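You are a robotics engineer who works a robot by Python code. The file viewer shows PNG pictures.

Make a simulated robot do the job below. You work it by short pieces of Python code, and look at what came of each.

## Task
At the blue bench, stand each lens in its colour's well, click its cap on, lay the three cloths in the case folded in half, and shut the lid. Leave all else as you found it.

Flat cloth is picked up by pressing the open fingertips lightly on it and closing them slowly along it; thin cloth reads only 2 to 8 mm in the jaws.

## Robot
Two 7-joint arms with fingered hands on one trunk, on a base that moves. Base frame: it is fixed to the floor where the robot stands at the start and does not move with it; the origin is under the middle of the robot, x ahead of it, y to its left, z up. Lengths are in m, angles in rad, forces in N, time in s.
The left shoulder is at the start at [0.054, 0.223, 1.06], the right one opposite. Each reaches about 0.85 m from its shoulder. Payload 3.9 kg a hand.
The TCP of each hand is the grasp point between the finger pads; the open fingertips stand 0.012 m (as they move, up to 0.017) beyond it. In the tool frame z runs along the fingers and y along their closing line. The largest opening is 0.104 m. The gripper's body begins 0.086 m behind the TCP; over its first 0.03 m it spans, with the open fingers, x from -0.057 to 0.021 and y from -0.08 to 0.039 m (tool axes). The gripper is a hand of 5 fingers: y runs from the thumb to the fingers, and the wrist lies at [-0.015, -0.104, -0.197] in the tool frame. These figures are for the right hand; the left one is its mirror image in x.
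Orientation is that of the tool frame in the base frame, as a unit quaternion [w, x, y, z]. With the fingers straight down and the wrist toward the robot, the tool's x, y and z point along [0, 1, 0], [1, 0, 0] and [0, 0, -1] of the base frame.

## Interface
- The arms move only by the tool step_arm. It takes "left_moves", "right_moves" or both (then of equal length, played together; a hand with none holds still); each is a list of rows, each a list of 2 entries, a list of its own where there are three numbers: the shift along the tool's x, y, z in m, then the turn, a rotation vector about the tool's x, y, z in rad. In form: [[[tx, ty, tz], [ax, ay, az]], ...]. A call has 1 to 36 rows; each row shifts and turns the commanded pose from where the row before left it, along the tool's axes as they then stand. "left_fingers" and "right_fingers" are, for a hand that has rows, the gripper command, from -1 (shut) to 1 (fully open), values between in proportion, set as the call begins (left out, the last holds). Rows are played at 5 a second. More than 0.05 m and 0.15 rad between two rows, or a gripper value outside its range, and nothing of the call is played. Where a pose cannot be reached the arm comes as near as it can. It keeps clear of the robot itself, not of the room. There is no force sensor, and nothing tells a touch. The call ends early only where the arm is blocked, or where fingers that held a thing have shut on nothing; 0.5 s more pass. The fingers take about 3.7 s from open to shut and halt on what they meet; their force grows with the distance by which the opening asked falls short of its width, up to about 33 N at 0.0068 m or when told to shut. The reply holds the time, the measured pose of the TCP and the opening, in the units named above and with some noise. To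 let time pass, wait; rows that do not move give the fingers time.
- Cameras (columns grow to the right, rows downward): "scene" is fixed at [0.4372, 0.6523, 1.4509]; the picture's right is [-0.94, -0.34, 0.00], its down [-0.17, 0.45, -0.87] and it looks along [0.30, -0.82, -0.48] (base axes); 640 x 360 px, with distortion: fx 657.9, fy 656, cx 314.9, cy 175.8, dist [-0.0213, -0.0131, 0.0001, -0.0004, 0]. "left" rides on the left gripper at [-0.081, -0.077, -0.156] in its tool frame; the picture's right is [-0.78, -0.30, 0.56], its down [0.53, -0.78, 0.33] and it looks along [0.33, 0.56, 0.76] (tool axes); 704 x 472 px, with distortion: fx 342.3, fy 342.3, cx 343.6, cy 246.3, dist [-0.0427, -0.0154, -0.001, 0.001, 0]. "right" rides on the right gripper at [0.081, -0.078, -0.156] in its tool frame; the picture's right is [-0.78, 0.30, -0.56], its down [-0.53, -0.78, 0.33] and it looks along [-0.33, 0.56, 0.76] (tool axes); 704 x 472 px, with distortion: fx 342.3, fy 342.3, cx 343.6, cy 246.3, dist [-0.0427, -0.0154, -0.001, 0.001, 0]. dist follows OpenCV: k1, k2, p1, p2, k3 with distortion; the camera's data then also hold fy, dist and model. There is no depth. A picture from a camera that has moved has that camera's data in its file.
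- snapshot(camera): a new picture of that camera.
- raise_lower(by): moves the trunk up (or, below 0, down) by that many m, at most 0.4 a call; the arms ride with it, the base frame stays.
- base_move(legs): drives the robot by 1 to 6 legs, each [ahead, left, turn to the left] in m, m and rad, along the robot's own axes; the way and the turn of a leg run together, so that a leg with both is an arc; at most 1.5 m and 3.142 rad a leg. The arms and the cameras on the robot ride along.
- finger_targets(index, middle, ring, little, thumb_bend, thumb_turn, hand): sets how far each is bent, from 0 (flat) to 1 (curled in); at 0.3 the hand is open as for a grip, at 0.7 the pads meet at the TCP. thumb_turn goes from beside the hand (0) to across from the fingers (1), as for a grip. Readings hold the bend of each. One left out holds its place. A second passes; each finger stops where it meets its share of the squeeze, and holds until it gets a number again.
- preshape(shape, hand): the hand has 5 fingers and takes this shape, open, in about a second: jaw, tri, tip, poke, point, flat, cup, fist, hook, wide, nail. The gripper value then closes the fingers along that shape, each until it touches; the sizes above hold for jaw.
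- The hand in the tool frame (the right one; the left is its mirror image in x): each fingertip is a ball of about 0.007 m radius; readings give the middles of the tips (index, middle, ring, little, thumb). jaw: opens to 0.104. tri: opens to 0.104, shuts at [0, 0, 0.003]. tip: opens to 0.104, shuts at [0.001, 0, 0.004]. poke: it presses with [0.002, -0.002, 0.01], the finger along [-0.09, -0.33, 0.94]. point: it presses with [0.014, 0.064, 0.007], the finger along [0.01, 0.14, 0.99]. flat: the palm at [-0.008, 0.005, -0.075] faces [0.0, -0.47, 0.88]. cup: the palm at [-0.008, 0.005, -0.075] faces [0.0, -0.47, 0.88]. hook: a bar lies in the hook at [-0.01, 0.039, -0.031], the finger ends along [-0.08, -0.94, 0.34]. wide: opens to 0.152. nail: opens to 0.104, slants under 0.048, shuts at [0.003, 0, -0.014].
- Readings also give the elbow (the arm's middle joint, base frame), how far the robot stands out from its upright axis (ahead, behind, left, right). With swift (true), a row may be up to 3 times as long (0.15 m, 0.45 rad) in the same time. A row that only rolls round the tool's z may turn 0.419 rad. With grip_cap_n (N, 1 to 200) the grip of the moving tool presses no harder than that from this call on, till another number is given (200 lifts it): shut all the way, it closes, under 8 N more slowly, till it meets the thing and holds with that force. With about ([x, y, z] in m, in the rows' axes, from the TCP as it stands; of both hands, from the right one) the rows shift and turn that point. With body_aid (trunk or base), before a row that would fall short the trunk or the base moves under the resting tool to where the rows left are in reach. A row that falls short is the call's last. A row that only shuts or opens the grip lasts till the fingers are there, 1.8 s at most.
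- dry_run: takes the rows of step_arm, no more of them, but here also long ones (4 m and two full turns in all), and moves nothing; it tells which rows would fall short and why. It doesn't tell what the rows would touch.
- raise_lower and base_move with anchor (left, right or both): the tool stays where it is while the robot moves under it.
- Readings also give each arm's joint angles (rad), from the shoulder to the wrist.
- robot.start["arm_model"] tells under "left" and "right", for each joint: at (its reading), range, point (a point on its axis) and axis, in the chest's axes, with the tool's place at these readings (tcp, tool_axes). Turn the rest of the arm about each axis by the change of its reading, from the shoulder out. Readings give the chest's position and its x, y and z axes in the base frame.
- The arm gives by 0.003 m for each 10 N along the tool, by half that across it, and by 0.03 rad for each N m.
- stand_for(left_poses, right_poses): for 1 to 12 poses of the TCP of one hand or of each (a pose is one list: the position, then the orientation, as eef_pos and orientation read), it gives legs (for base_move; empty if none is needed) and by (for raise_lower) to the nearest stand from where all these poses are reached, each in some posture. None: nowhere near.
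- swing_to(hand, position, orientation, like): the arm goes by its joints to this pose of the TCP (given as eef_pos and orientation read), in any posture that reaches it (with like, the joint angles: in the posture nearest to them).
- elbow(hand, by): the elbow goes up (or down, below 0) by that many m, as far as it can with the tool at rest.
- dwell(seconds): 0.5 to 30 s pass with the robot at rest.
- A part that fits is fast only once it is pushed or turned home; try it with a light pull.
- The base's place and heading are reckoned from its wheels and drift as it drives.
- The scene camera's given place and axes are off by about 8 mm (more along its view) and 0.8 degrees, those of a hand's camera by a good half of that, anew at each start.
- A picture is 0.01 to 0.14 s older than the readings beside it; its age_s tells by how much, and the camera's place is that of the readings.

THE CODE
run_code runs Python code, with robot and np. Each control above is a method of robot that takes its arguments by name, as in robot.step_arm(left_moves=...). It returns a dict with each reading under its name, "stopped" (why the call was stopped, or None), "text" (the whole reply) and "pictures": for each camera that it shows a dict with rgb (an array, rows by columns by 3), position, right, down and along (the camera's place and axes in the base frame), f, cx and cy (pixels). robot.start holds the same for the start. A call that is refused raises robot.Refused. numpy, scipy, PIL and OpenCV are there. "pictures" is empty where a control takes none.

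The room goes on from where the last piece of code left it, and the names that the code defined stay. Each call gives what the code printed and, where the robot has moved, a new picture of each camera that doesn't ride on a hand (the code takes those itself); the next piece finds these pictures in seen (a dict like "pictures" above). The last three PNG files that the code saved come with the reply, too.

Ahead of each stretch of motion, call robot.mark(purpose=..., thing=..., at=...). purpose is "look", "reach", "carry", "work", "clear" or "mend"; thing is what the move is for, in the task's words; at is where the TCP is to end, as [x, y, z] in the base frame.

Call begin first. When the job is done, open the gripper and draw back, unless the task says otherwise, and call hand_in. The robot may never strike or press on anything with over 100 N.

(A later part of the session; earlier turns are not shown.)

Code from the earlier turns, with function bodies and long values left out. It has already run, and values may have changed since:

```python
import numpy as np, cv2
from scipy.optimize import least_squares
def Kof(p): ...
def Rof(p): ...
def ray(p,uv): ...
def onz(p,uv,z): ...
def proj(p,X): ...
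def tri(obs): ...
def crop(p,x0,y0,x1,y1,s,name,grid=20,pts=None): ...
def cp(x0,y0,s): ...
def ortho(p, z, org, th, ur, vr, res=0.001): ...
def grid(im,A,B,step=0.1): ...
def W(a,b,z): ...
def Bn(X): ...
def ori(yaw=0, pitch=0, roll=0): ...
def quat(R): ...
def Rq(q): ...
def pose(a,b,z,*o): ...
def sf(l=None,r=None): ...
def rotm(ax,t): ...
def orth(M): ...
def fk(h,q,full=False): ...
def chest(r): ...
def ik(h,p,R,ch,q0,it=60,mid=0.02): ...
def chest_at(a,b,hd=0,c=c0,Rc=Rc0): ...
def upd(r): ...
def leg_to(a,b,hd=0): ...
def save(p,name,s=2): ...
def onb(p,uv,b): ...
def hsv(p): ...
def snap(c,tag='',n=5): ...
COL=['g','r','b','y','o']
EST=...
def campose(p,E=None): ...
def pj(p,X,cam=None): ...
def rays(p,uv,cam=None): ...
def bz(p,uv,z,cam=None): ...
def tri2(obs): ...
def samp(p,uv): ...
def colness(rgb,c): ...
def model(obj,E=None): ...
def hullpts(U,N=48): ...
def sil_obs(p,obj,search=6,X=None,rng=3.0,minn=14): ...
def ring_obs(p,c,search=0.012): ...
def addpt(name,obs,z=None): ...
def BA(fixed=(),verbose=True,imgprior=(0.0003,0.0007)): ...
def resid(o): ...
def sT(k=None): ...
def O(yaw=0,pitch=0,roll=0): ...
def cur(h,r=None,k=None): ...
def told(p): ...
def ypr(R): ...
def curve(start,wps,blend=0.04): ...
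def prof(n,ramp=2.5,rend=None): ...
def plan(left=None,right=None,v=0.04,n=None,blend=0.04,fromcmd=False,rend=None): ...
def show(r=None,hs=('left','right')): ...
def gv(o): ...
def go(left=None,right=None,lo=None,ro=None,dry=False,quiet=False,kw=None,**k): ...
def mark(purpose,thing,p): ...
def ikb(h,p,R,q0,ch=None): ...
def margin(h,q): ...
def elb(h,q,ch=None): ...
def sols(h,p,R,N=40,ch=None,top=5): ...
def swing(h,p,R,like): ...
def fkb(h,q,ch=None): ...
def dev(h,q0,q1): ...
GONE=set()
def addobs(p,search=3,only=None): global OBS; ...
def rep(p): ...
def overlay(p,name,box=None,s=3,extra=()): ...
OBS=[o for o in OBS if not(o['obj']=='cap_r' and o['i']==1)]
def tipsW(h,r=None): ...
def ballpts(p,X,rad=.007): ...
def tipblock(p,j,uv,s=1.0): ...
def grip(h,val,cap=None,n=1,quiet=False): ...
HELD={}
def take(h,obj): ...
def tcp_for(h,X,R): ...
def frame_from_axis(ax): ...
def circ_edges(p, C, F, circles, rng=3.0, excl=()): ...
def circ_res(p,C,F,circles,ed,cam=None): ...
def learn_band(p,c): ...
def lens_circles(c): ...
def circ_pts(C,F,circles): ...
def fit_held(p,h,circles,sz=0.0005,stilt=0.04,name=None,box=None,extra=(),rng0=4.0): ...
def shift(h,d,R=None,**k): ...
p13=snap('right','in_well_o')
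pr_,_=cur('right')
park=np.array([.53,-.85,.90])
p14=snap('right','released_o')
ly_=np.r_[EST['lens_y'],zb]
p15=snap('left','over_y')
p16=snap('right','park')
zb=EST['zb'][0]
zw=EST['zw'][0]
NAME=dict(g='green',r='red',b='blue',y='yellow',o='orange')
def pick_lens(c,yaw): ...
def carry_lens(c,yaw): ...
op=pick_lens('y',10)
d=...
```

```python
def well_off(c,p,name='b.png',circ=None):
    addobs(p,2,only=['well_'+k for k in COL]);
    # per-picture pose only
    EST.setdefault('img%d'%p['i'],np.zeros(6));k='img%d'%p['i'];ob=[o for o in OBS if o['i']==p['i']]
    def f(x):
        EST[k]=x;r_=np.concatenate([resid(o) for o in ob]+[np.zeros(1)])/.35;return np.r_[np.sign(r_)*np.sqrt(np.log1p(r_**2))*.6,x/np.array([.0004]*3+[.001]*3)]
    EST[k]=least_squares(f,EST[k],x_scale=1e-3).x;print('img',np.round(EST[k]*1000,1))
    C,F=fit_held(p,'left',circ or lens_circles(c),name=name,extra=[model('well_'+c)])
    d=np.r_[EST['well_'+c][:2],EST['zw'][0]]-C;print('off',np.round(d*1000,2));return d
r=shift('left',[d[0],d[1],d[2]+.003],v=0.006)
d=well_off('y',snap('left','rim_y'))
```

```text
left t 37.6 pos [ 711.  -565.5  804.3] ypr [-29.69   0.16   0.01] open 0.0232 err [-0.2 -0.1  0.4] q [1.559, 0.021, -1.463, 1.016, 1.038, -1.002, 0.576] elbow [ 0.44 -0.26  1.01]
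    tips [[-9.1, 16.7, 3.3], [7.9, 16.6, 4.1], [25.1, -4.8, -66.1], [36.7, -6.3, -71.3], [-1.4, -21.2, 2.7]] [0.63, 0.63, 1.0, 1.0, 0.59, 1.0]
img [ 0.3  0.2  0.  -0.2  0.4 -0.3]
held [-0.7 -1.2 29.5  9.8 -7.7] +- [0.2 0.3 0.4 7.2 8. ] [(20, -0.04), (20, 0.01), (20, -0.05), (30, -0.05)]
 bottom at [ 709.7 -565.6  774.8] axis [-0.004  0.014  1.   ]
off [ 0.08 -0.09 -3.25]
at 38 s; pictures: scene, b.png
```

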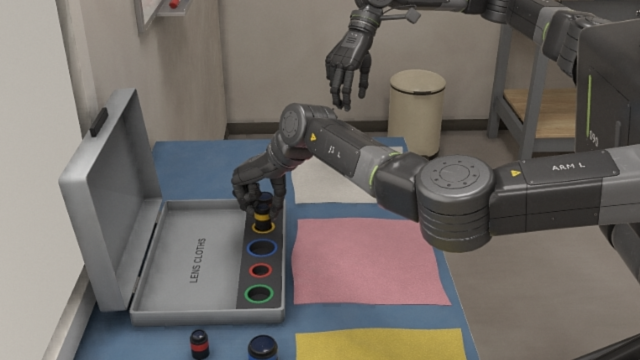

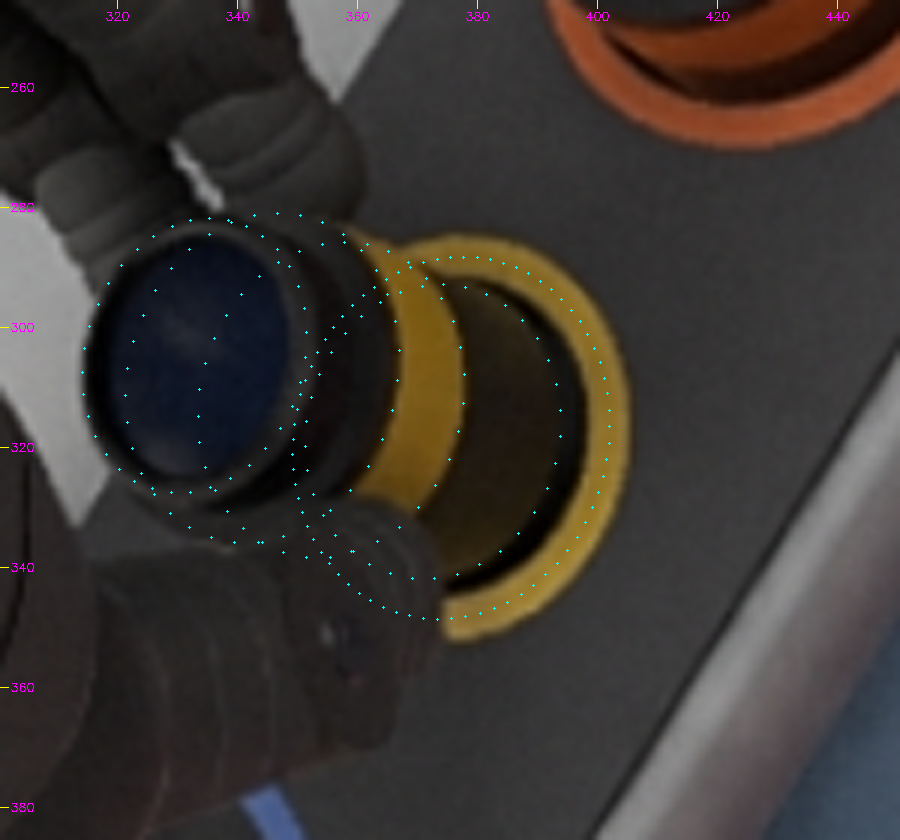

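```python
def lower_in(c,d):
    z0=HELD['left']['x'][2]
    shift('left',[d[0],d[1],d[2]-.0157],v=0.008)
    p=snap('left','in_well_'+c);C,F=fit_held(p,'left',lens_circles(c)[1:],sz=.002,name='a.png',extra=[model('well_'+c)])
    return C[2]<EST['zw'][0]-.013 and np.linalg.norm(F[:2,2])<.08
def release_and_go(c,nxt,yaw):
    l=np.r_[EST['lens_'+nxt],EST['zb'][0]];p0,_=cur('left')
    mark('clear',NAME[c]+' lens',p0+[0,0,.07])
    grip('left',gv(2*EST['lsh_'+c][0]+.016),quiet=True);snap('left','released_'+c)
    mark('reach',NAME[nxt]+' lens',l+[0,0,.032])
    go(left=[(p0+[0,0,.075],None),(l+[0,0,.115],O(yaw)),(l+[0,0,.075],O(yaw))],lo=2*EST['lsh_'+nxt][0]+.02,blend=.03)
    p=snap('left','over_'+nxt);addobs(p,2,only=[k+x for k in('lens_','cap_') for x in COL]+['well_g','well_r']);BA(verbose=False);rep(p)
    for k in['cam_left','zb','lens_'+nxt,'lsh_'+nxt]:print(k,np.round(EST[k]*1000,1))
    overlay(p,'b.png',None,2)
if lower_in('y',d): release_and_go('y','b',-10)
```

```text
left t 38.6 pos [ 710.9 -565.4  785.5] ypr [-29.69  -0.     0.  ] open 0.0232 err [-0.1  0.2  0.2] q [1.527, 0.016, -1.471, 0.997, 1.019, -0.974, 0.574] elbow [ 0.44 -0.26  1.  ]
    tips [[-9.1, 16.7, 3.3], [7.9, 16.6, 4.1], [25.1, -4.8, -66.1], [36.7, -6.3, -71.3], [-1.4, -21.2, 2.7]] [0.63, 0.63, 1.0, 1.0, 0.59, 1.0]
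held [ -0.    0.   30.5   8.3 -12.2] +- [ 0.5  0.8  0.7 14.9 20.5] [(21, 0.02), (21, 0.11), (24, 0.04)]
 bottom at [ 711.  -565.4  755. ] axis [-0.006  0.013  1.   ]
left t 43.7 pos [ 694.9 -249.1  817.4] ypr [-10.05  -0.02  -0.16] open 0.0589 err [-0.2  0.5  0.1] q [1.513, 0.798, -1.398, 1.566, 1.031, -1.061, 0.689] elbow [ 0.36 -0.02  1.01]
    tips [[-8.9, 36.8, 3.7], [7.8, 37.7, 3.8], [25.0, -6.5, -54.9], [37.0, -8.4, -62.4], [-0.5, -38.1, 3.0]] [0.46, 0.46, 0.95, 0.96, 0.48, 1.0]
23 well_g 36 -0.16 0.09 | 23 well_r 36 -0.14 0.08 | 23 lens_r 48 -0.09 0.26 | 23 lens_b 40 0.19 0.78 | 23 cap_y 34 -0.12 0.36 | 
cam_left [ 0.   3.1  3.8 -4.4 -3.9 -0.4]
zb [742.2]
lens_b [ 695.1 -249.6]
lsh_b [20.6 44.6]
at 44 s; pictures: scene, a.png, b.png
```

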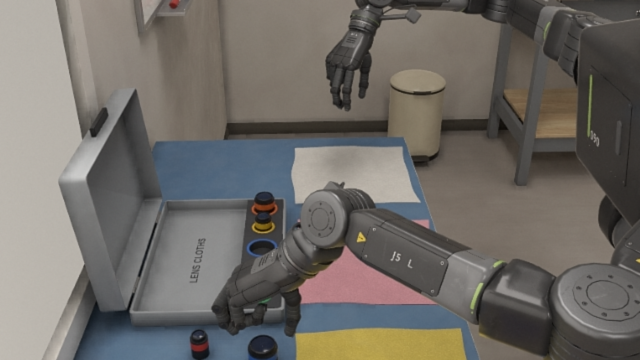

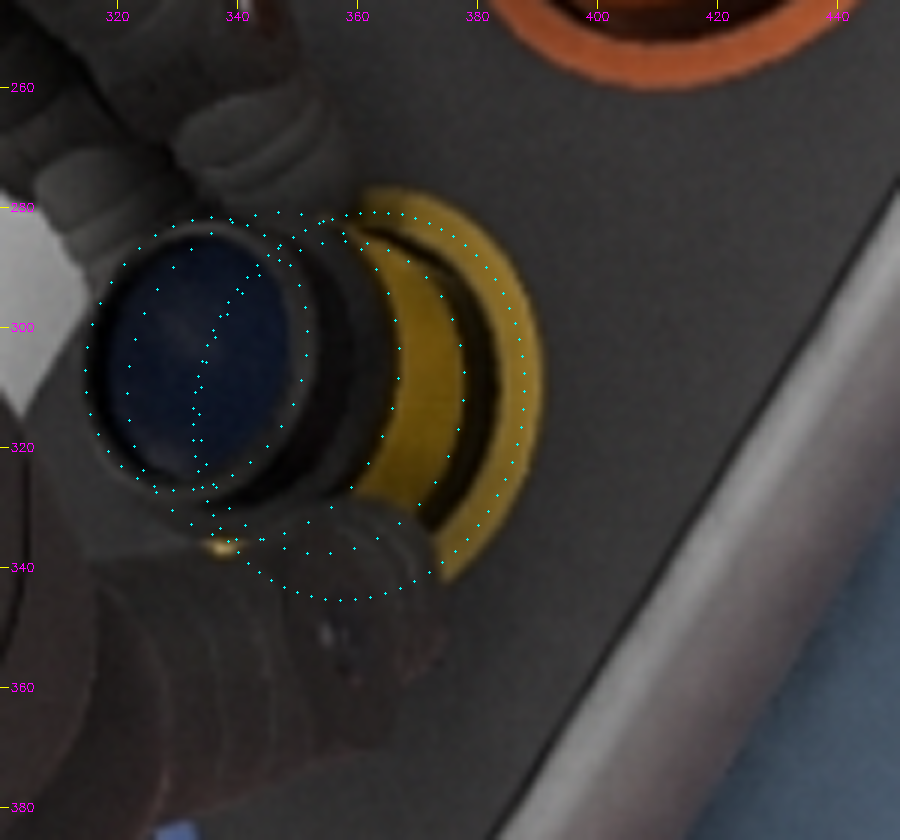

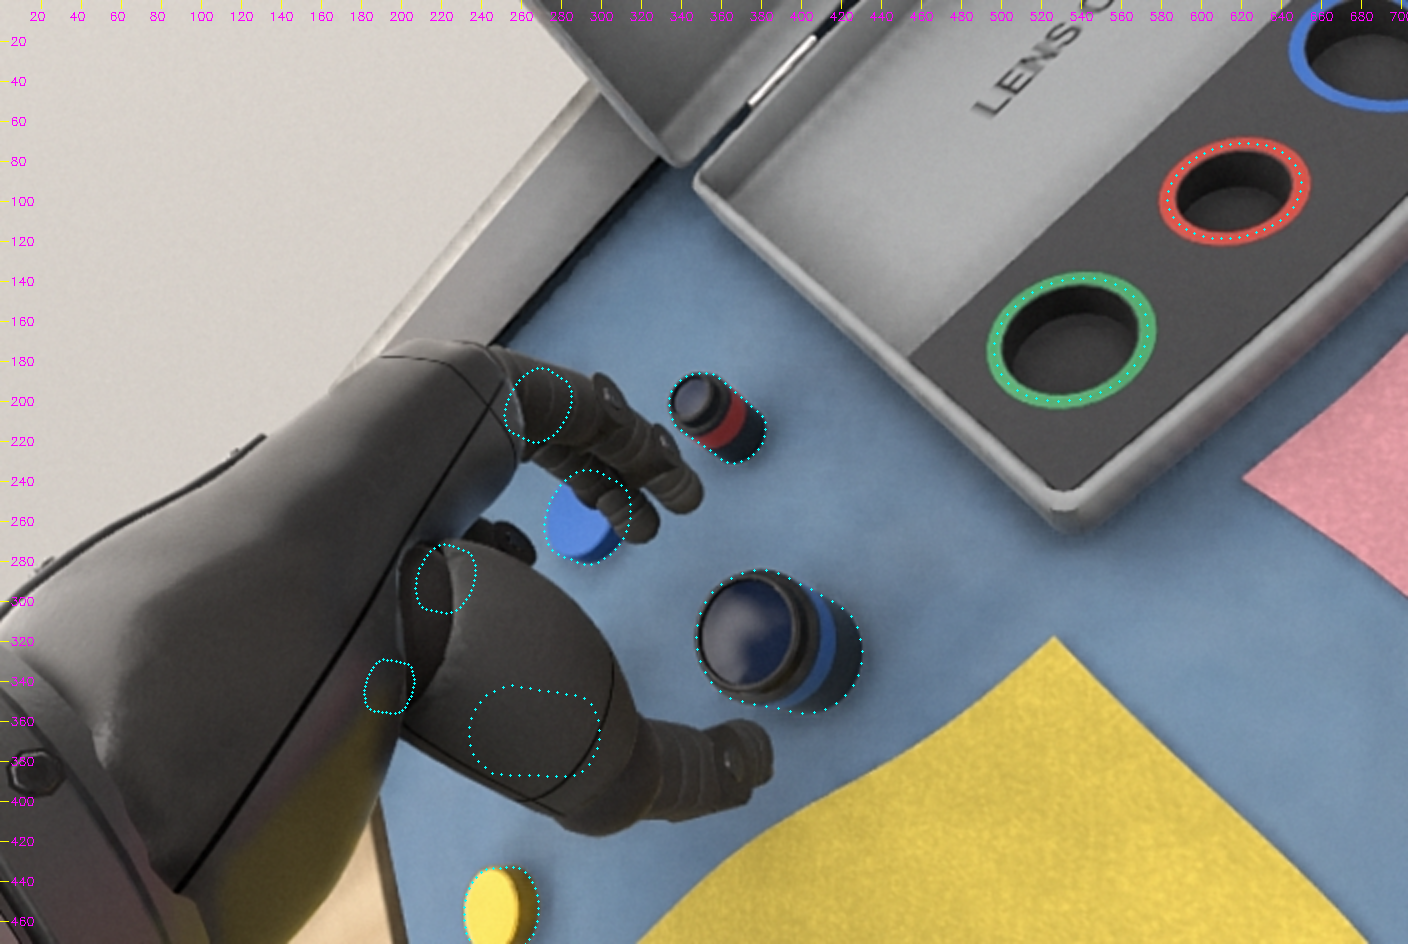

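```python
def carry_lens(c,yaw):
    w=np.r_[EST['well_'+c][:2],EST['zw'][0]];Rt=O(yaw);p0,_=cur('left');tgt=tcp_for('left',w+[0,0,.007],Rt)
    mark('carry',NAME[c]+' lens',tcp_for('left',w-[0,0,.016],Rt))
    go(left=[(np.r_[p0[:2],tgt[2]+.045],None),(tgt+[0,0,.045],Rt),(tgt,Rt)],blend=.03,rend=4)
    p=snap('left','over_well_'+c);addobs(p,2,only=['well_'+k for k in COL]);BA(verbose=False);rep(p)
    for k in['cam_left','zb','zw','well_'+c]:print(k,np.round(EST[k]*1000,1))
    return well_off(c,p)
def lower_in(c,d):
    x0=HELD['left']['x'].copy();p0,R=cur('left')
    go(left=[(p0+[d[0],d[1],d[2]+.003],R),(p0+[d[0],d[1],d[2]-.0157],R)],v=0.006,blend=.001)
    p=snap('left','in_well_'+c);C,F=fit_held(p,'left',lens_circles(c)[1:],sz=.0004,name='a.png',extra=[model('well_'+c)])
    return np.linalg.norm(HELD['left']['x'][:2]-x0[:2])<.0015 and C[2]<EST['zw'][0]-.013 and np.linalg.norm(F[:2,2])<.06
op=pick_lens('b',-10)
if 0.03<op<0.045: d=carry_lens('b',-25)
```

```text
left t 44.9 pos [ 695.4 -250.1  776.4] ypr [-10.05  -0.     0.  ] open 0.0589 err [ 0.4 -0.4  0.1] q [1.457, 0.784, -1.44, 1.534, 0.976, -0.981, 0.719] elbow [ 0.36 -0.02  1.  ]
    tips [[-8.9, 36.8, 3.7], [7.8, 37.7, 3.8], [25.0, -6.5, -54.9], [37.0, -8.4, -62.4], [-0.5, -38.1, 3.0]] [0.46, 0.46, 0.95, 0.96, 0.48, 1.0]
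24 lens_b 30 -0.02 0.72 | 
band b [22.6 34.4] h 44.6
left t 46.6 pos [ 695.1 -250.2  776.6] ypr [-10.05  -0.     0.  ] open 0.0353 err [ 0.  -0.5  0.3] q [1.457, 0.784, -1.44, 1.536, 0.976, -0.981, 0.719] elbow [ 0.36 -0.02  1.  ]
    tips [[-9.1, 23.0, 4.5], [9.0, 23.7, 4.5], [25.1, -7.7, -60.5], [35.9, -7.8, -65.7], [0.3, -27.0, 3.2]] [0.58, 0.57, 0.98, 0.99, 0.56, 1.0]
in hand [ 0.5 -0.1 34.4  0.   0. ]
held [ 0.9 -1.2 34.8 -1.3  5.3] +- [0.2 0.2 0.4 5.9 7.2] [(27, -0.02), (21, 0.15), (20, -0.02), (27, 0.37)]
 bottom at [ 694.1 -249.   741.8] axis [ 0.005 -0.002  1.   ]
left t 49.5 pos [ 710.3 -502.2  811.7] ypr [-24.99  -0.08   0.08] open 0.0338 err [ 0.5 -0.1 -1.5] q [1.562, 0.197, -1.456, 1.21, 1.005, -1.058, 0.674] elbow [ 0.44 -0.2   1.01]
    tips [[-9.1, 23.0, 4.5], [9.0, 23.7, 4.5], [24.4, -5.0, -65.9], [36.7, -4.7, -70.5], [1.9, -27.5, 3.1]] [0.58, 0.57, 1.0, 1.0, 0.56, 1.0]
26 well_g 19 -0.07 0.05 | 26 well_r 19 -0.07 0.06 | 26 well_b 18 -0.04 0.1 | 
cam_left [ 0.   3.2  3.7 -4.2 -3.9 -0.6]
zb [742.2]
zw [771.6]
well_b [ 709.1 -500.7   24.4]
img [ 0.1  0.2  0.1 -0.3  0.2 -0.3]
held [ 1.3 -1.8 34.6  9.3 20.9] +- [0.3 0.2 0.4 7.4 7.3] [(19, -0.19), (21, 0.29), (20, -0.13), (30, 0.13)]
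 bottom at [ 709.2 -500.1  777.1] axis [ 0.024 -0.002  1.   ]
off [-0.16 -0.56 -5.5 ]
at 49 s; pictures: scene, a.png, b.png
```

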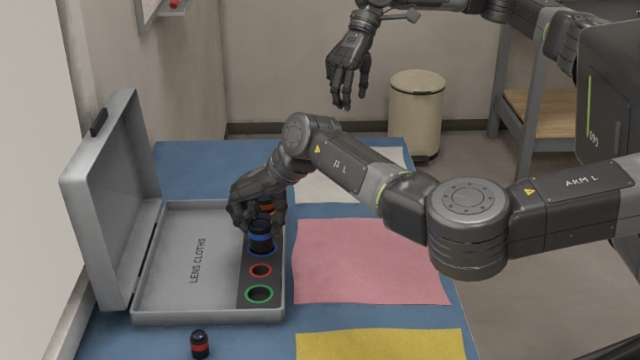

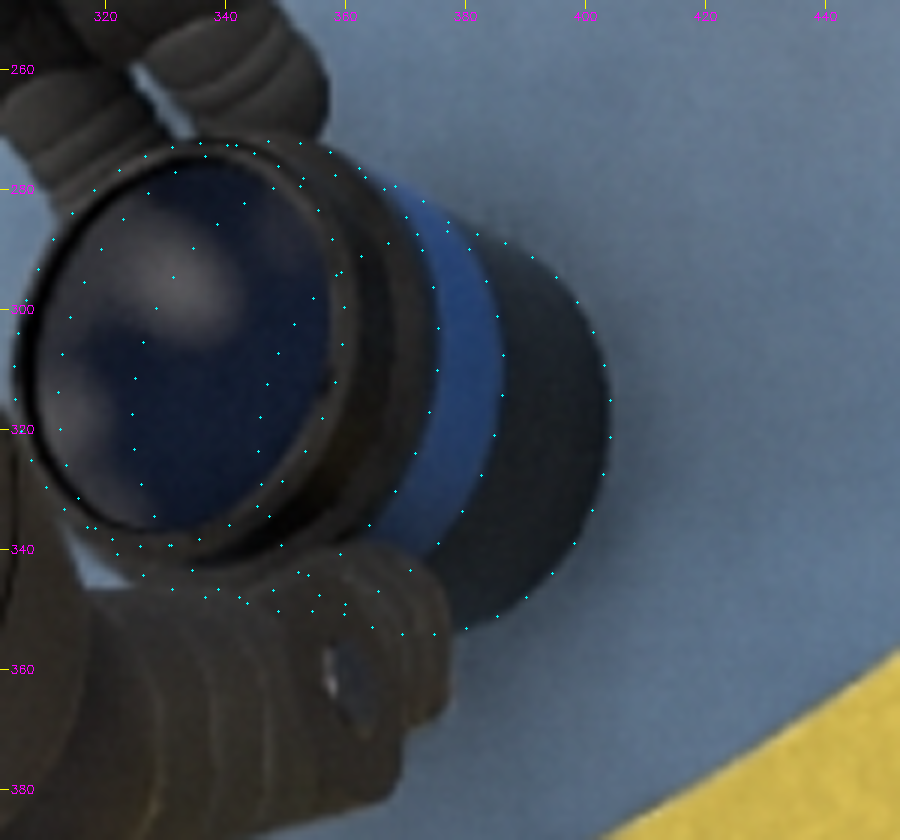

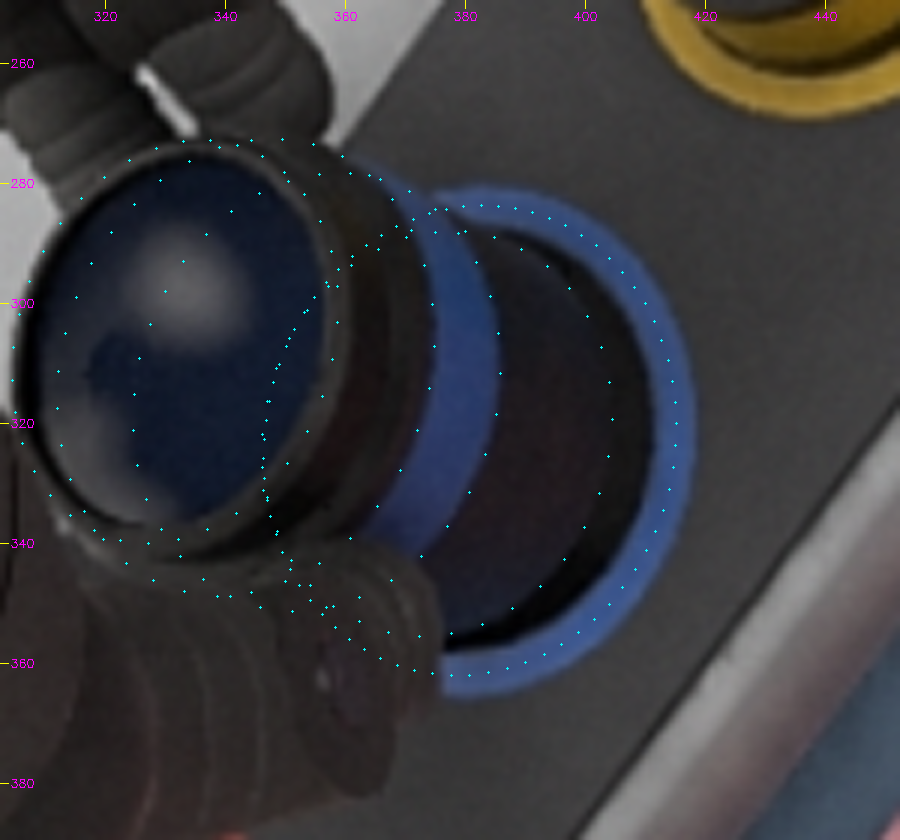

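```python
def release_and_reach(c,nxt,yaw):
    l=np.r_[EST['lens_'+nxt],EST['zb'][0]];p0,_=cur('left');tg=l+[0,0,EST['lsh_'+nxt][1]-.009]
    mark('clear',NAME[c]+' lens',p0+[0,0,.06])
    grip('left',gv(2*EST['lsh_'+c][0]+.016),quiet=True);snap('left','released_'+c)
    mark('reach',NAME[nxt]+' lens',tg)
    go(left=[(p0+[0,0,.07],None),(l+[0,0,.11],O(yaw)),(tg,O(yaw))],lo=2*EST['lsh_'+nxt][0]+.022,blend=.03,rend=5)
    p=snap('left','at_'+nxt);addobs(p,2,only=[k+x for k in('lens_','cap_') for x in COL]);BA(verbose=False);rep(p)
    for k in['cam_left','zb','lens_'+nxt,'lsh_'+nxt]:print(k,np.round(EST[k]*1000,1))
    learn_band(p,nxt);overlay(p,'b.png',None,2)
def close_lens(c):
    r=grip('left',-1,cap=10);pb=snap('left','grip_'+c);GONE.add('lens_'+c);take('left','lens_'+c)
    fit_held(pb,'left',lens_circles(c),name='a.png');return r['left_opening']
if lower_in('b',d): release_and_reach('b','r',-5)
```

```text
left t 50.9 pos [ 710.3 -502.1  791.2] ypr [-24.99  -0.     0.16] open 0.0338 err [0.2 0.7 0.7] q [1.527, 0.194, -1.466, 1.194, 0.977, -1.026, 0.677] elbow [ 0.44 -0.2   1.  ]
    tips [[-9.1, 23.0, 4.5], [9.0, 23.7, 4.5], [24.4, -5.0, -65.9], [36.7, -4.7, -70.5], [1.9, -27.5, 3.1]] [0.58, 0.57, 1.0, 1.0, 0.56, 1.0]
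held [ 1.4 -0.8 34.8  8.1 12.1] +- [ 0.5  0.7  0.3 13.9 18.6] [(21, 0.14), (20, 0.07), (28, 0.3)]
 bottom at [ 710.2 -500.4  756.4] axis [ 0.013 -0.     1.   ]
left t 55.7 pos [ 788.7 -276.8  772.1] ypr [-5.24  0.18  0.14] open 0.0464 err [0.2 0.4 0.2] q [1.496, 0.469, -1.414, 1.016, 1.031, -0.934, 0.578] elbow [ 0.42 -0.11  0.99]
    tips [[-9.1, 30.6, 4.4], [9.5, 31.6, 3.6], [25.1, -6.8, -55.3], [35.7, -8.1, -61.4], [0.3, -31.2, 3.3]] [0.52, 0.52, 0.95, 0.96, 0.53, 1.0]
29 lens_r 29 -0.09 0.45 | 
cam_left [ 0.   3.2  3.7 -4.3 -3.9 -0.6]
zb [742.2]
lens_r [ 788.5 -277.3]
lsh_r [12.6 38.7]
band r [16.4 27.9] h 38.7
at 56 s; pictures: scene, a.png, b.png
```

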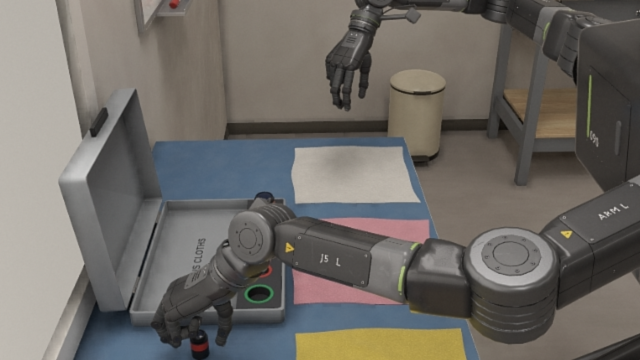

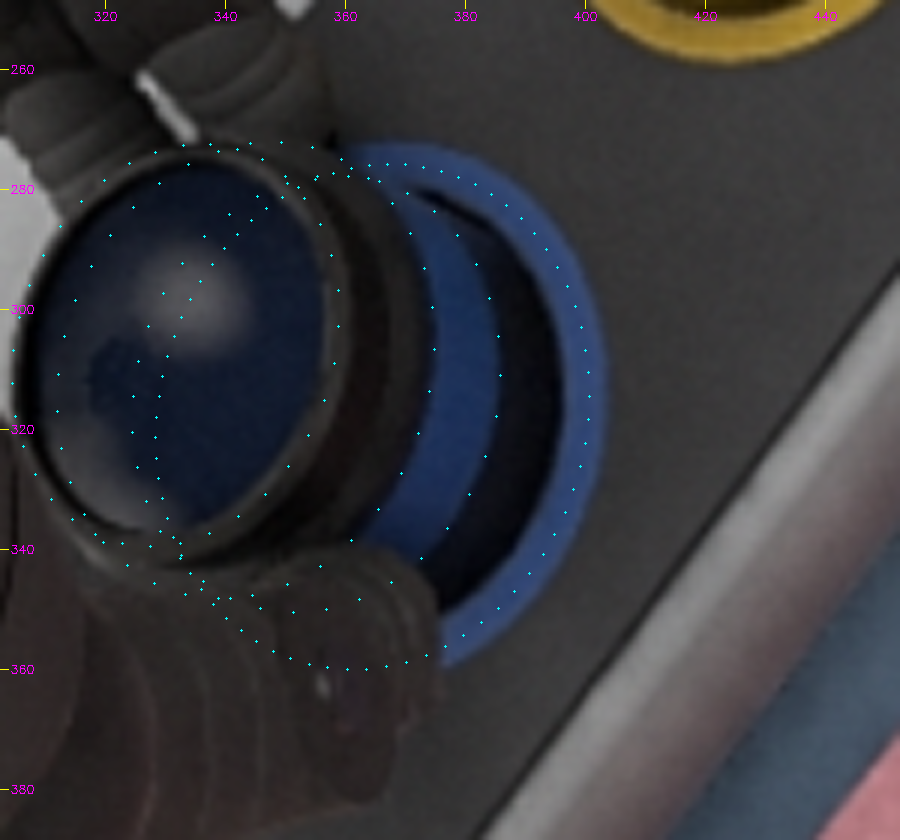

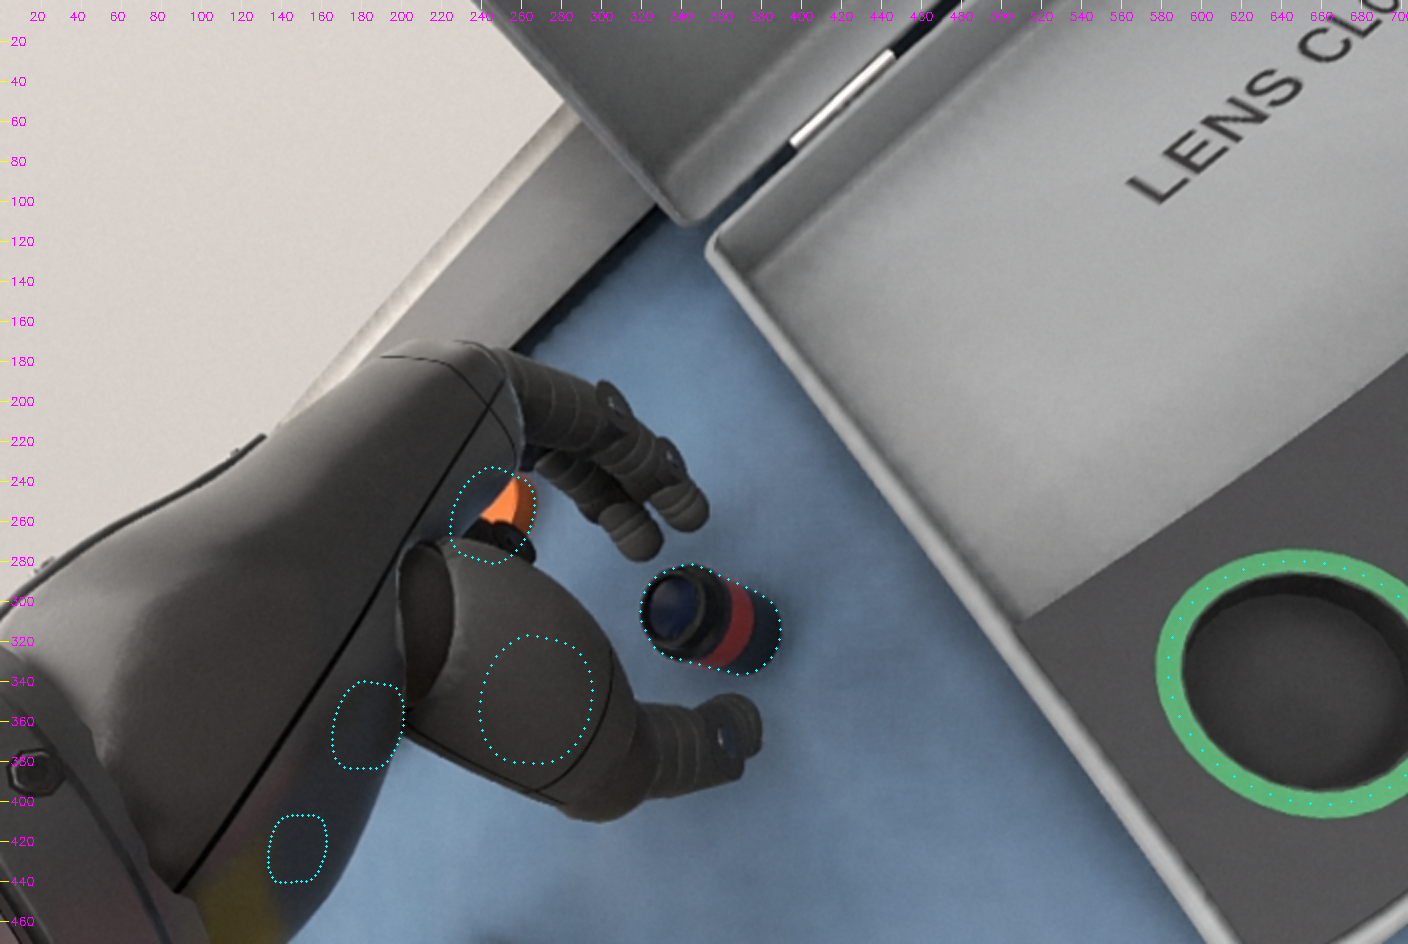

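```python
op=close_lens('r')
if 0.014<op<0.03: d=carry_lens('r',-15)
```

```text
left t 57.8 pos [ 788.7 -276.7  772.1] ypr [-5.24  0.18  0.14] open 0.0186 err [0.2 0.5 0.2] q [1.494, 0.471, -1.414, 1.018, 1.03, -0.932, 0.578] elbow [ 0.42 -0.11  0.99]
    tips [[-8.7, 15.1, 4.4], [9.2, 16.1, 4.5], [25.5, -6.9, -61.4], [35.8, -6.4, -67.1], [0.2, -18.5, 3.0]] [0.63, 0.63, 0.99, 1.0, 0.62, 1.0]
in hand [-0.6 -0.2 29.9  0.   0. ]
held [ -0.3  -0.5  30.2   8.9 -24.9] +- [0.2 0.2 0.4 6.8 7.5] [(29, -0.02), (21, 0.15), (19, 0.07), (34, 0.15)]
 bottom at [ 788.2 -276.9  741.9] axis [-0.024  0.011  1.   ]
left t 60.5 pos [ 709.6 -436.7  809.3] ypr [-14.69  -0.1   -0.4 ] open 0.0186 err [ 0.8 -0.1  0.6] q [1.546, 0.349, -1.452, 1.351, 0.93, -1.124, 0.852] elbow [ 0.43 -0.15  1.01]
    tips [[-8.7, 15.1, 4.4], [8.8, 16.2, 3.2], [24.6, -4.0, -65.0], [36.6, -6.7, -69.2], [0.2, -18.5, 3.0]] [0.63, 0.63, 1.0, 1.0, 0.62, 1.0]
31 well_g 17 -0.12 0.3 | 31 well_r 20 -0.16 0.24 | 31 well_o 14 -0.16 0.25 | 
cam_left [-0.   3.2  3.8 -4.1 -3.7 -0.7]
zb [742.2]
zw [771.5]
well_r [ 708.3 -436.8   16.4]
img [-0.1  0.1 -0.1  0.1  0.1  0. ]
held [  0.4  -0.1  29.8 -27.8  -6.2] +- [0.3 0.3 0.5 8.  9.5] [(21, -0.01), (21, 0.01), (20, -0.03), (19, -0.08)]
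 bottom at [ 709.5 -436.5  779.5] axis [-0.006 -0.018  1.   ]
off [-1.19 -0.29 -7.93]
at 60 s; pictures: scene, a.png, b.png
```

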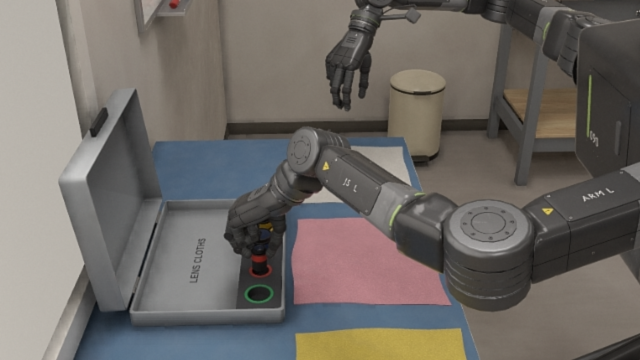

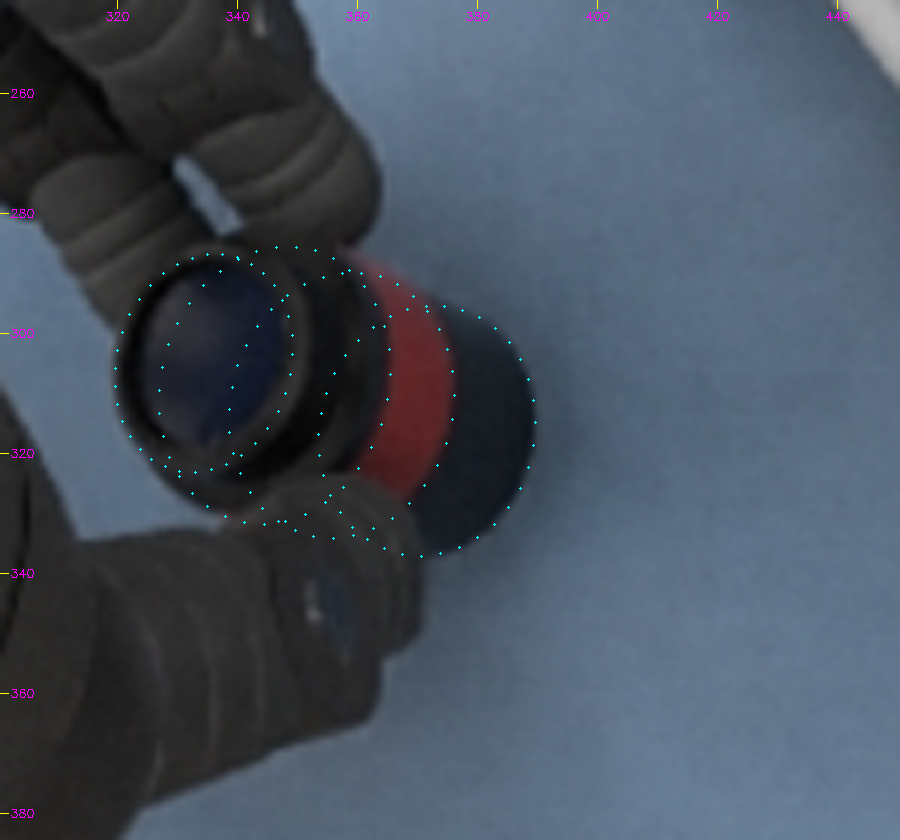

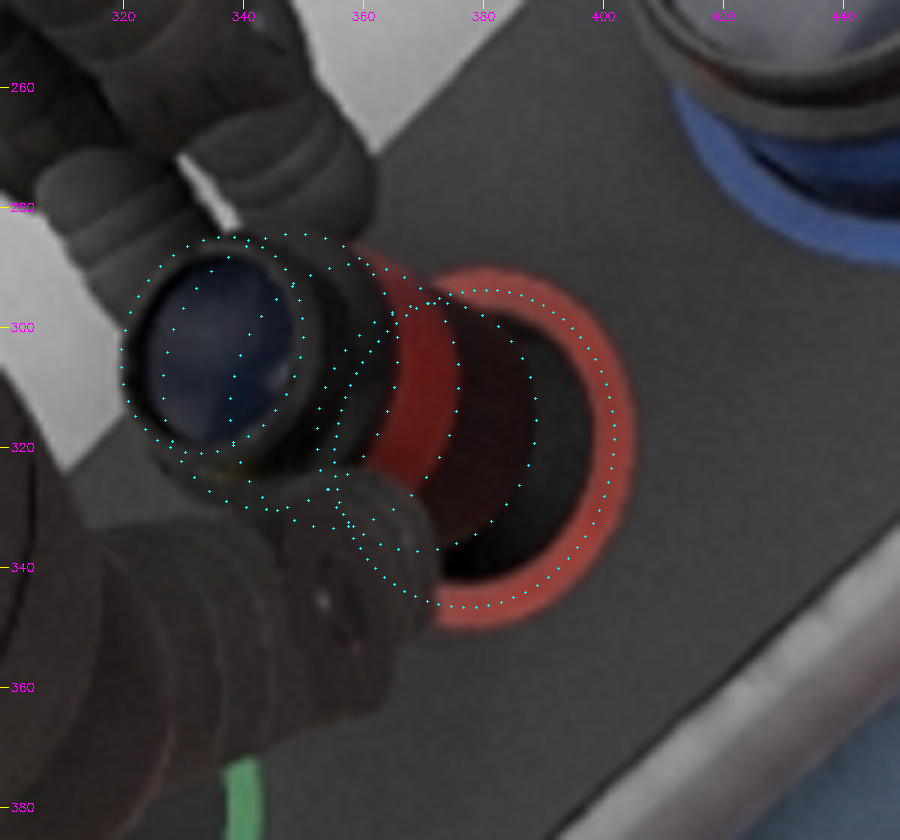

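```python
ok=lower_in('r',d);print(ok)
if ok: release_and_reach('r','g',0)
```

```text
left t 62.4 pos [ 708.2 -437.1  786. ] ypr [-14.69  -0.1   -0.4 ] open 0.0179 err [-0.3 -0.1  0.3] q [1.518, 0.346, -1.485, 1.34, 0.904, -1.079, 0.873] elbow [ 0.43 -0.15  1.  ]
    tips [[-9.4, 16.1, 4.3], [9.8, 17.0, 4.0], [24.6, -4.0, -65.0], [36.6, -6.7, -69.2], [-0.5, -17.5, 3.0]] [0.63, 0.63, 1.0, 1.0, 0.63, 1.0]
held [  0.4   0.6  30.1 -26.6  -8.6] +- [ 0.4  0.6  0.4 13.2 19.7] [(21, 0.08), (19, 0.11), (20, 0.56)]
 bottom at [ 708.8 -437.   755.9] axis [-0.008 -0.016  1.   ]
True
left t 68.0 pos [ 731.9 -142.1  778. ] ypr [-0.15  0.15  0.38] open 0.0524 err [ 0.6 -0.3  2.1] q [1.47, 0.846, -1.419, 1.312, 1.065, -0.923, 0.597] elbow [ 0.35 -0.01  1.  ]
    tips [[-8.8, 34.4, 4.1], [7.5, 34.3, 3.8], [25.2, -7.4, -55.3], [35.1, -7.9, -62.0], [-0.3, -35.5, 2.9]] [0.49, 0.49, 0.95, 0.96, 0.5, 1.0]
34 lens_g 46 -0.15 0.5 | 34 cap_b 26 0.19 0.84 | 34 cap_y 19 0.35 0.52 | 34 cap_o 47 -0.0 0.43 | 
cam_left [-0.1  3.2  3.8 -4.3 -3.6 -0.7]
zb [742.1]
lens_g [ 731.3 -141.8]
lsh_g [16.6 42.8]
band g [21.1 32.4] h 42.8
at 68 s; pictures: scene, a.png, b.png
```

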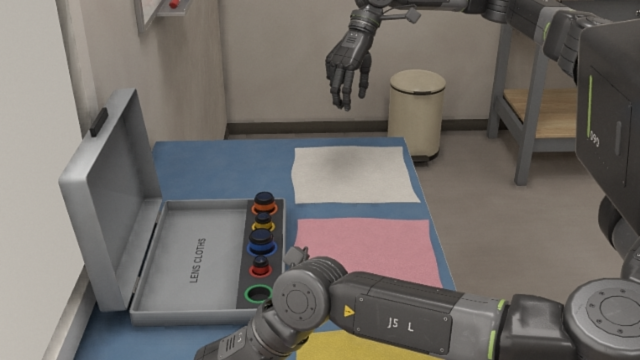

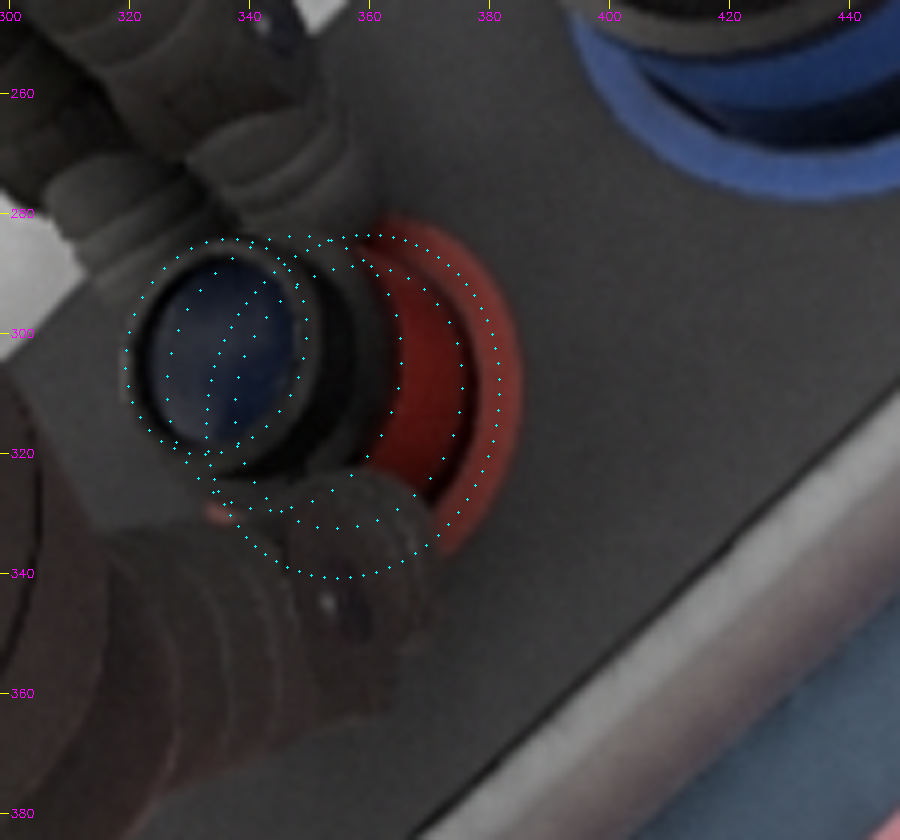

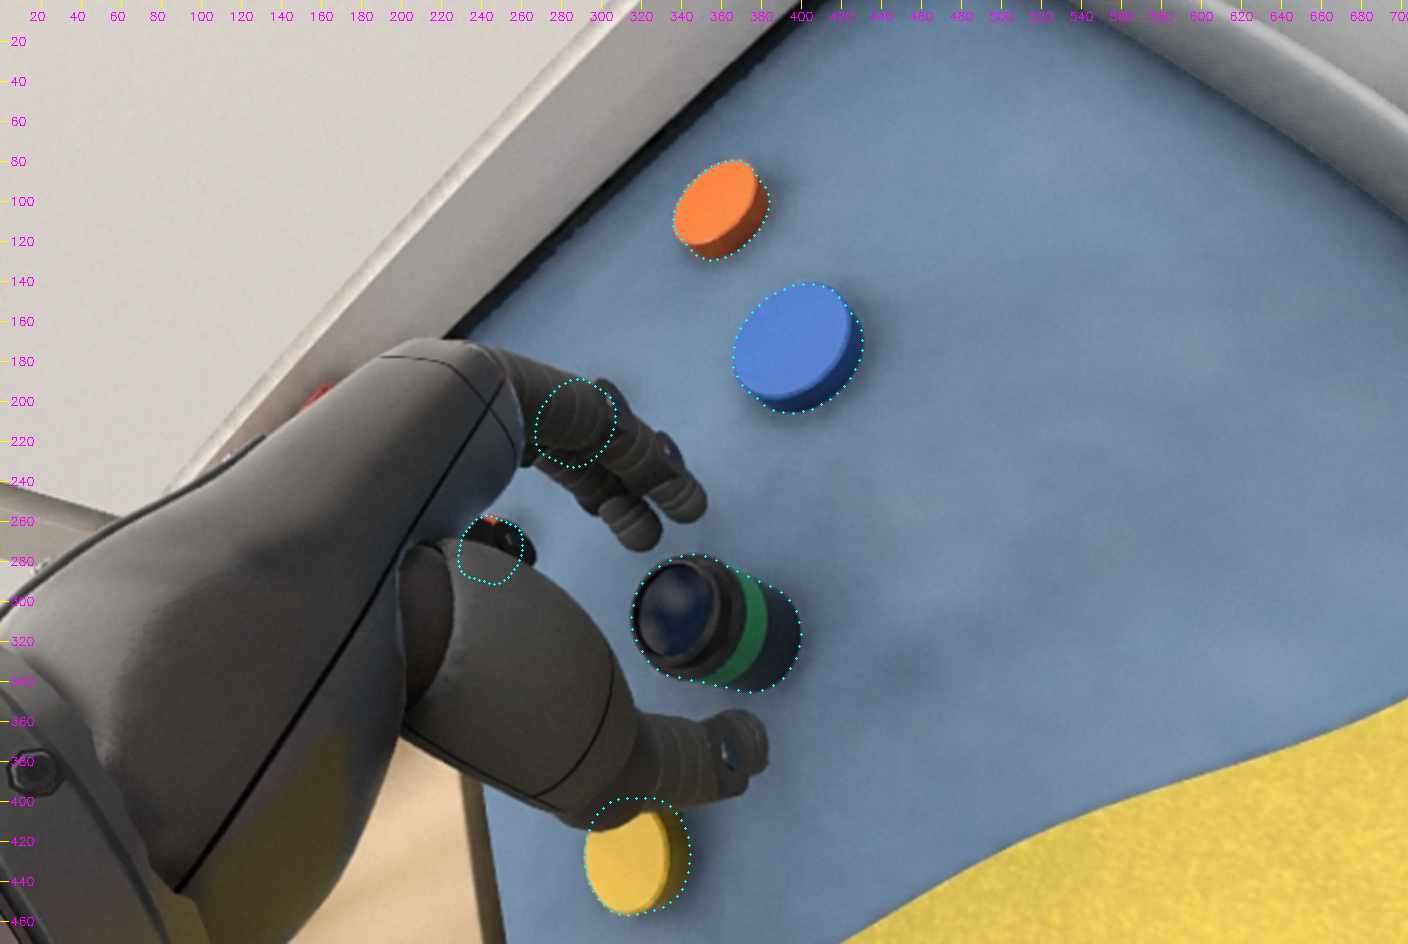

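```python
op=close_lens('g')
if 0.02<op<0.036: d=carry_lens('g',-10)
```

```text
left t 69.7 pos [ 731.8 -142.1  777.7] ypr [-0.15  0.15  0.38] open 0.0274 err [ 0.5 -0.3  1.8] q [1.47, 0.846, -1.419, 1.312, 1.065, -0.925, 0.597] elbow [ 0.35 -0.01  1.  ]
    tips [[-8.9, 18.7, 3.5], [9.1, 20.3, 3.8], [24.5, -6.9, -61.0], [35.9, -7.6, -67.2], [-0.2, -22.6, 2.7]] [0.61, 0.6, 0.99, 1.0, 0.58, 1.0]
in hand [ 0.1 -0.7 35.6  0.   0. ]
held [ -0.4  -1.5  35.5  27.4 -33.2] +- [0.2 0.2 0.4 6.6 6.8] [(29, -0.02), (22, -0.17), (18, -0.37), (35, -0.01)]
 bottom at [ 730.4 -142.2  742.1] axis [-0.033  0.027  0.999]
left t 72.8 pos [ 709.6 -377.1  814.8] ypr [-9.73  0.16 -0.02] open 0.0255 err [ 0.4 -0.3  0.8] q [1.553, 0.485, -1.454, 1.443, 0.923, -1.145, 0.895] elbow [ 0.42 -0.11  1.01]
    tips [[-9.2, 17.2, 4.1], [9.1, 18.9, 4.4], [24.9, -3.7, -66.0], [36.6, -4.7, -69.5], [0.5, -23.2, 3.2]] [0.61, 0.6, 1.0, 1.0, 0.58, 1.0]
36 well_g 20 -0.09 0.19 | 
cam_left [-0.1  3.2  3.8 -4.2 -3.6 -0.7]
zb [742.1]
zw [771.5]
well_g [ 707.6 -376.9   20.4]
img [-0.1  0.1  0.  -0.1 -0.1  0.1]
held [ 0.3 -1.6 35.8  9.5  1.6] +- [0.3 0.2 0.4 8.1 7.8] [(19, 0.08), (22, 0.0), (19, 0.07), (32, 0.21)]
 bottom at [ 708.2 -376.6  779. ] axis [0.004 0.016 1.   ]
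off [-0.59 -0.28 -7.54]
at 73 s; pictures: scene, a.png, b.png
```

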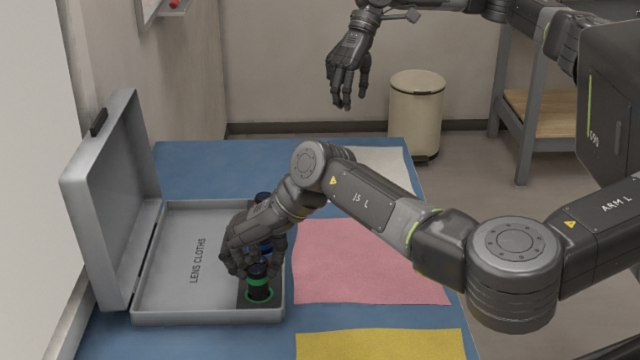

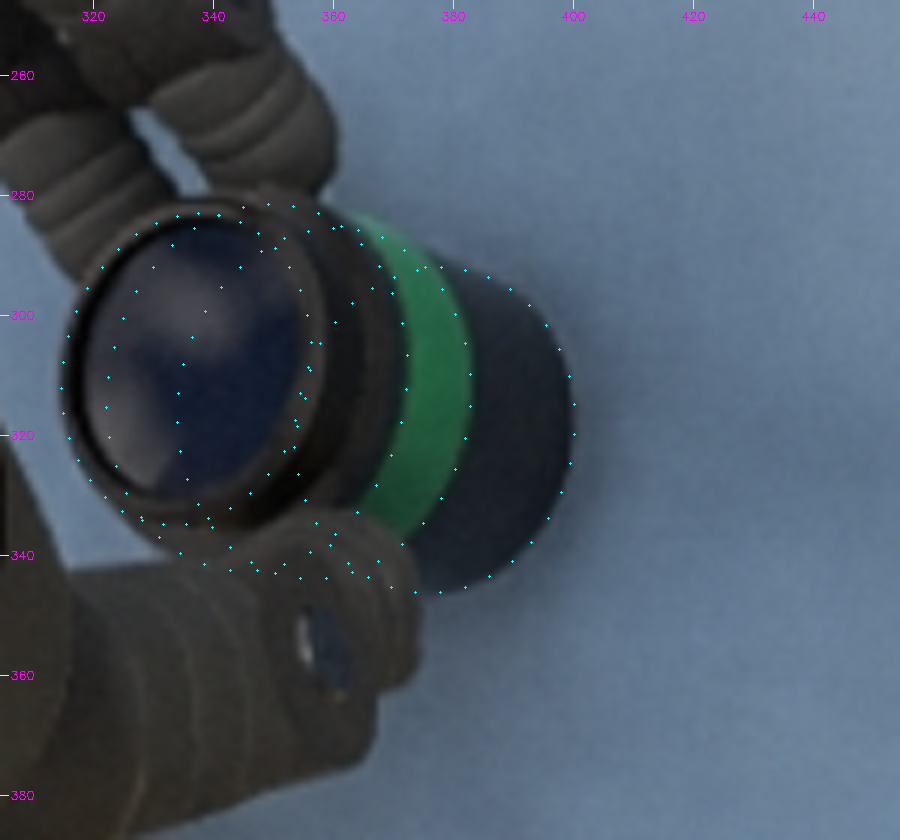

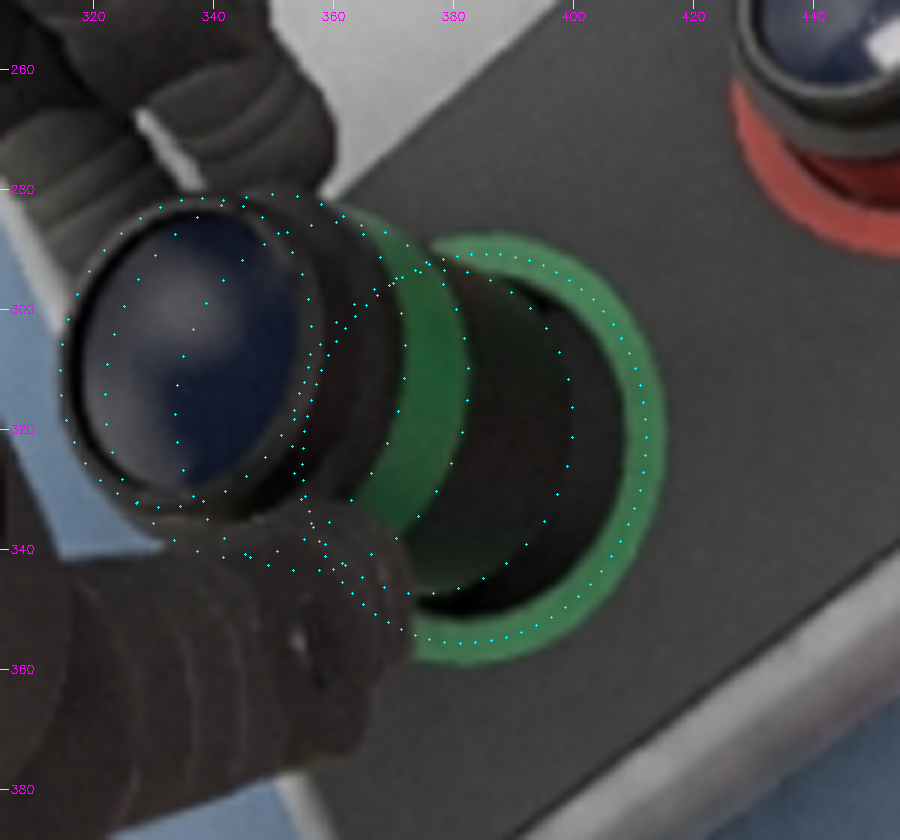

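```python
ok=lower_in('g',d);print(ok)
if ok:
    p0,_=cur('left');mark('clear','green lens',p0+[0,0,.07])
    grip('left',gv(2*EST['lsh_g'][0]+.016),quiet=True);snap('left','released_g')
    mark('reach','blue cap',np.r_[EST['cap_b'],EST['zb'][0]+.012])
    go(left=[(p0+[0,0,.075],None),(np.array([.706,-.165,.85]),O(-5))],lo=0.058,blend=.03)
    p=snap('left','to_caps');addobs(p,2);BA(verbose=False);rep(p);overlay(p,'b.png',None,2)
    pp=snap('right','lenses_in');crop(pp,290,0,430,190,6,'c.png')
```

```text
left t 74.5 pos [ 709.4 -377.2  791.8] ypr [-9.57  0.16 -0.02] open 0.0255 err [0.5 0.2 0.2] q [1.513, 0.48, -1.463, 1.431, 0.887, -1.112, 0.908] elbow [ 0.42 -0.11  1.  ]
    tips [[-9.2, 17.2, 4.1], [9.1, 18.9, 4.4], [24.9, -3.7, -66.0], [36.6, -4.7, -69.5], [0.5, -23.2, 3.2]] [0.61, 0.6, 1.0, 1.0, 0.58, 1.0]
held [-0.6 -1.7 36.1 28.  10.8] +- [ 0.5  0.8  0.4 14.9 20.7] [(22, 0.24), (20, 0.08), (31, 0.87)]
 bottom at [ 707.8 -377.5  755.7] axis [0.016 0.033 0.999]
True
left t 78.7 pos [ 706.8 -164.   849.2] ypr [-5.4  -0.34 -0.12] open 0.0566 err [ 0.8  1.  -0.8] q [1.567, 0.909, -1.372, 1.473, 1.155, -1.066, 0.539] elbow [0.34 0.01 1.03]
    tips [[-8.9, 35.5, 3.6], [7.9, 36.1, 3.5], [24.9, -6.4, -56.0], [34.7, -8.6, -61.1], [0.3, -37.6, 3.0]] [0.47, 0.48, 0.95, 0.96, 0.49, 1.0]
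39 cap_r 18 -0.32 0.68 | 39 cap_b 35 0.25 0.74 | 39 cap_y 21 0.03 0.29 | 39 cap_o 47 0.03 0.47 |
at 79 s; pictures: scene, a.png, b.png, c.png
```

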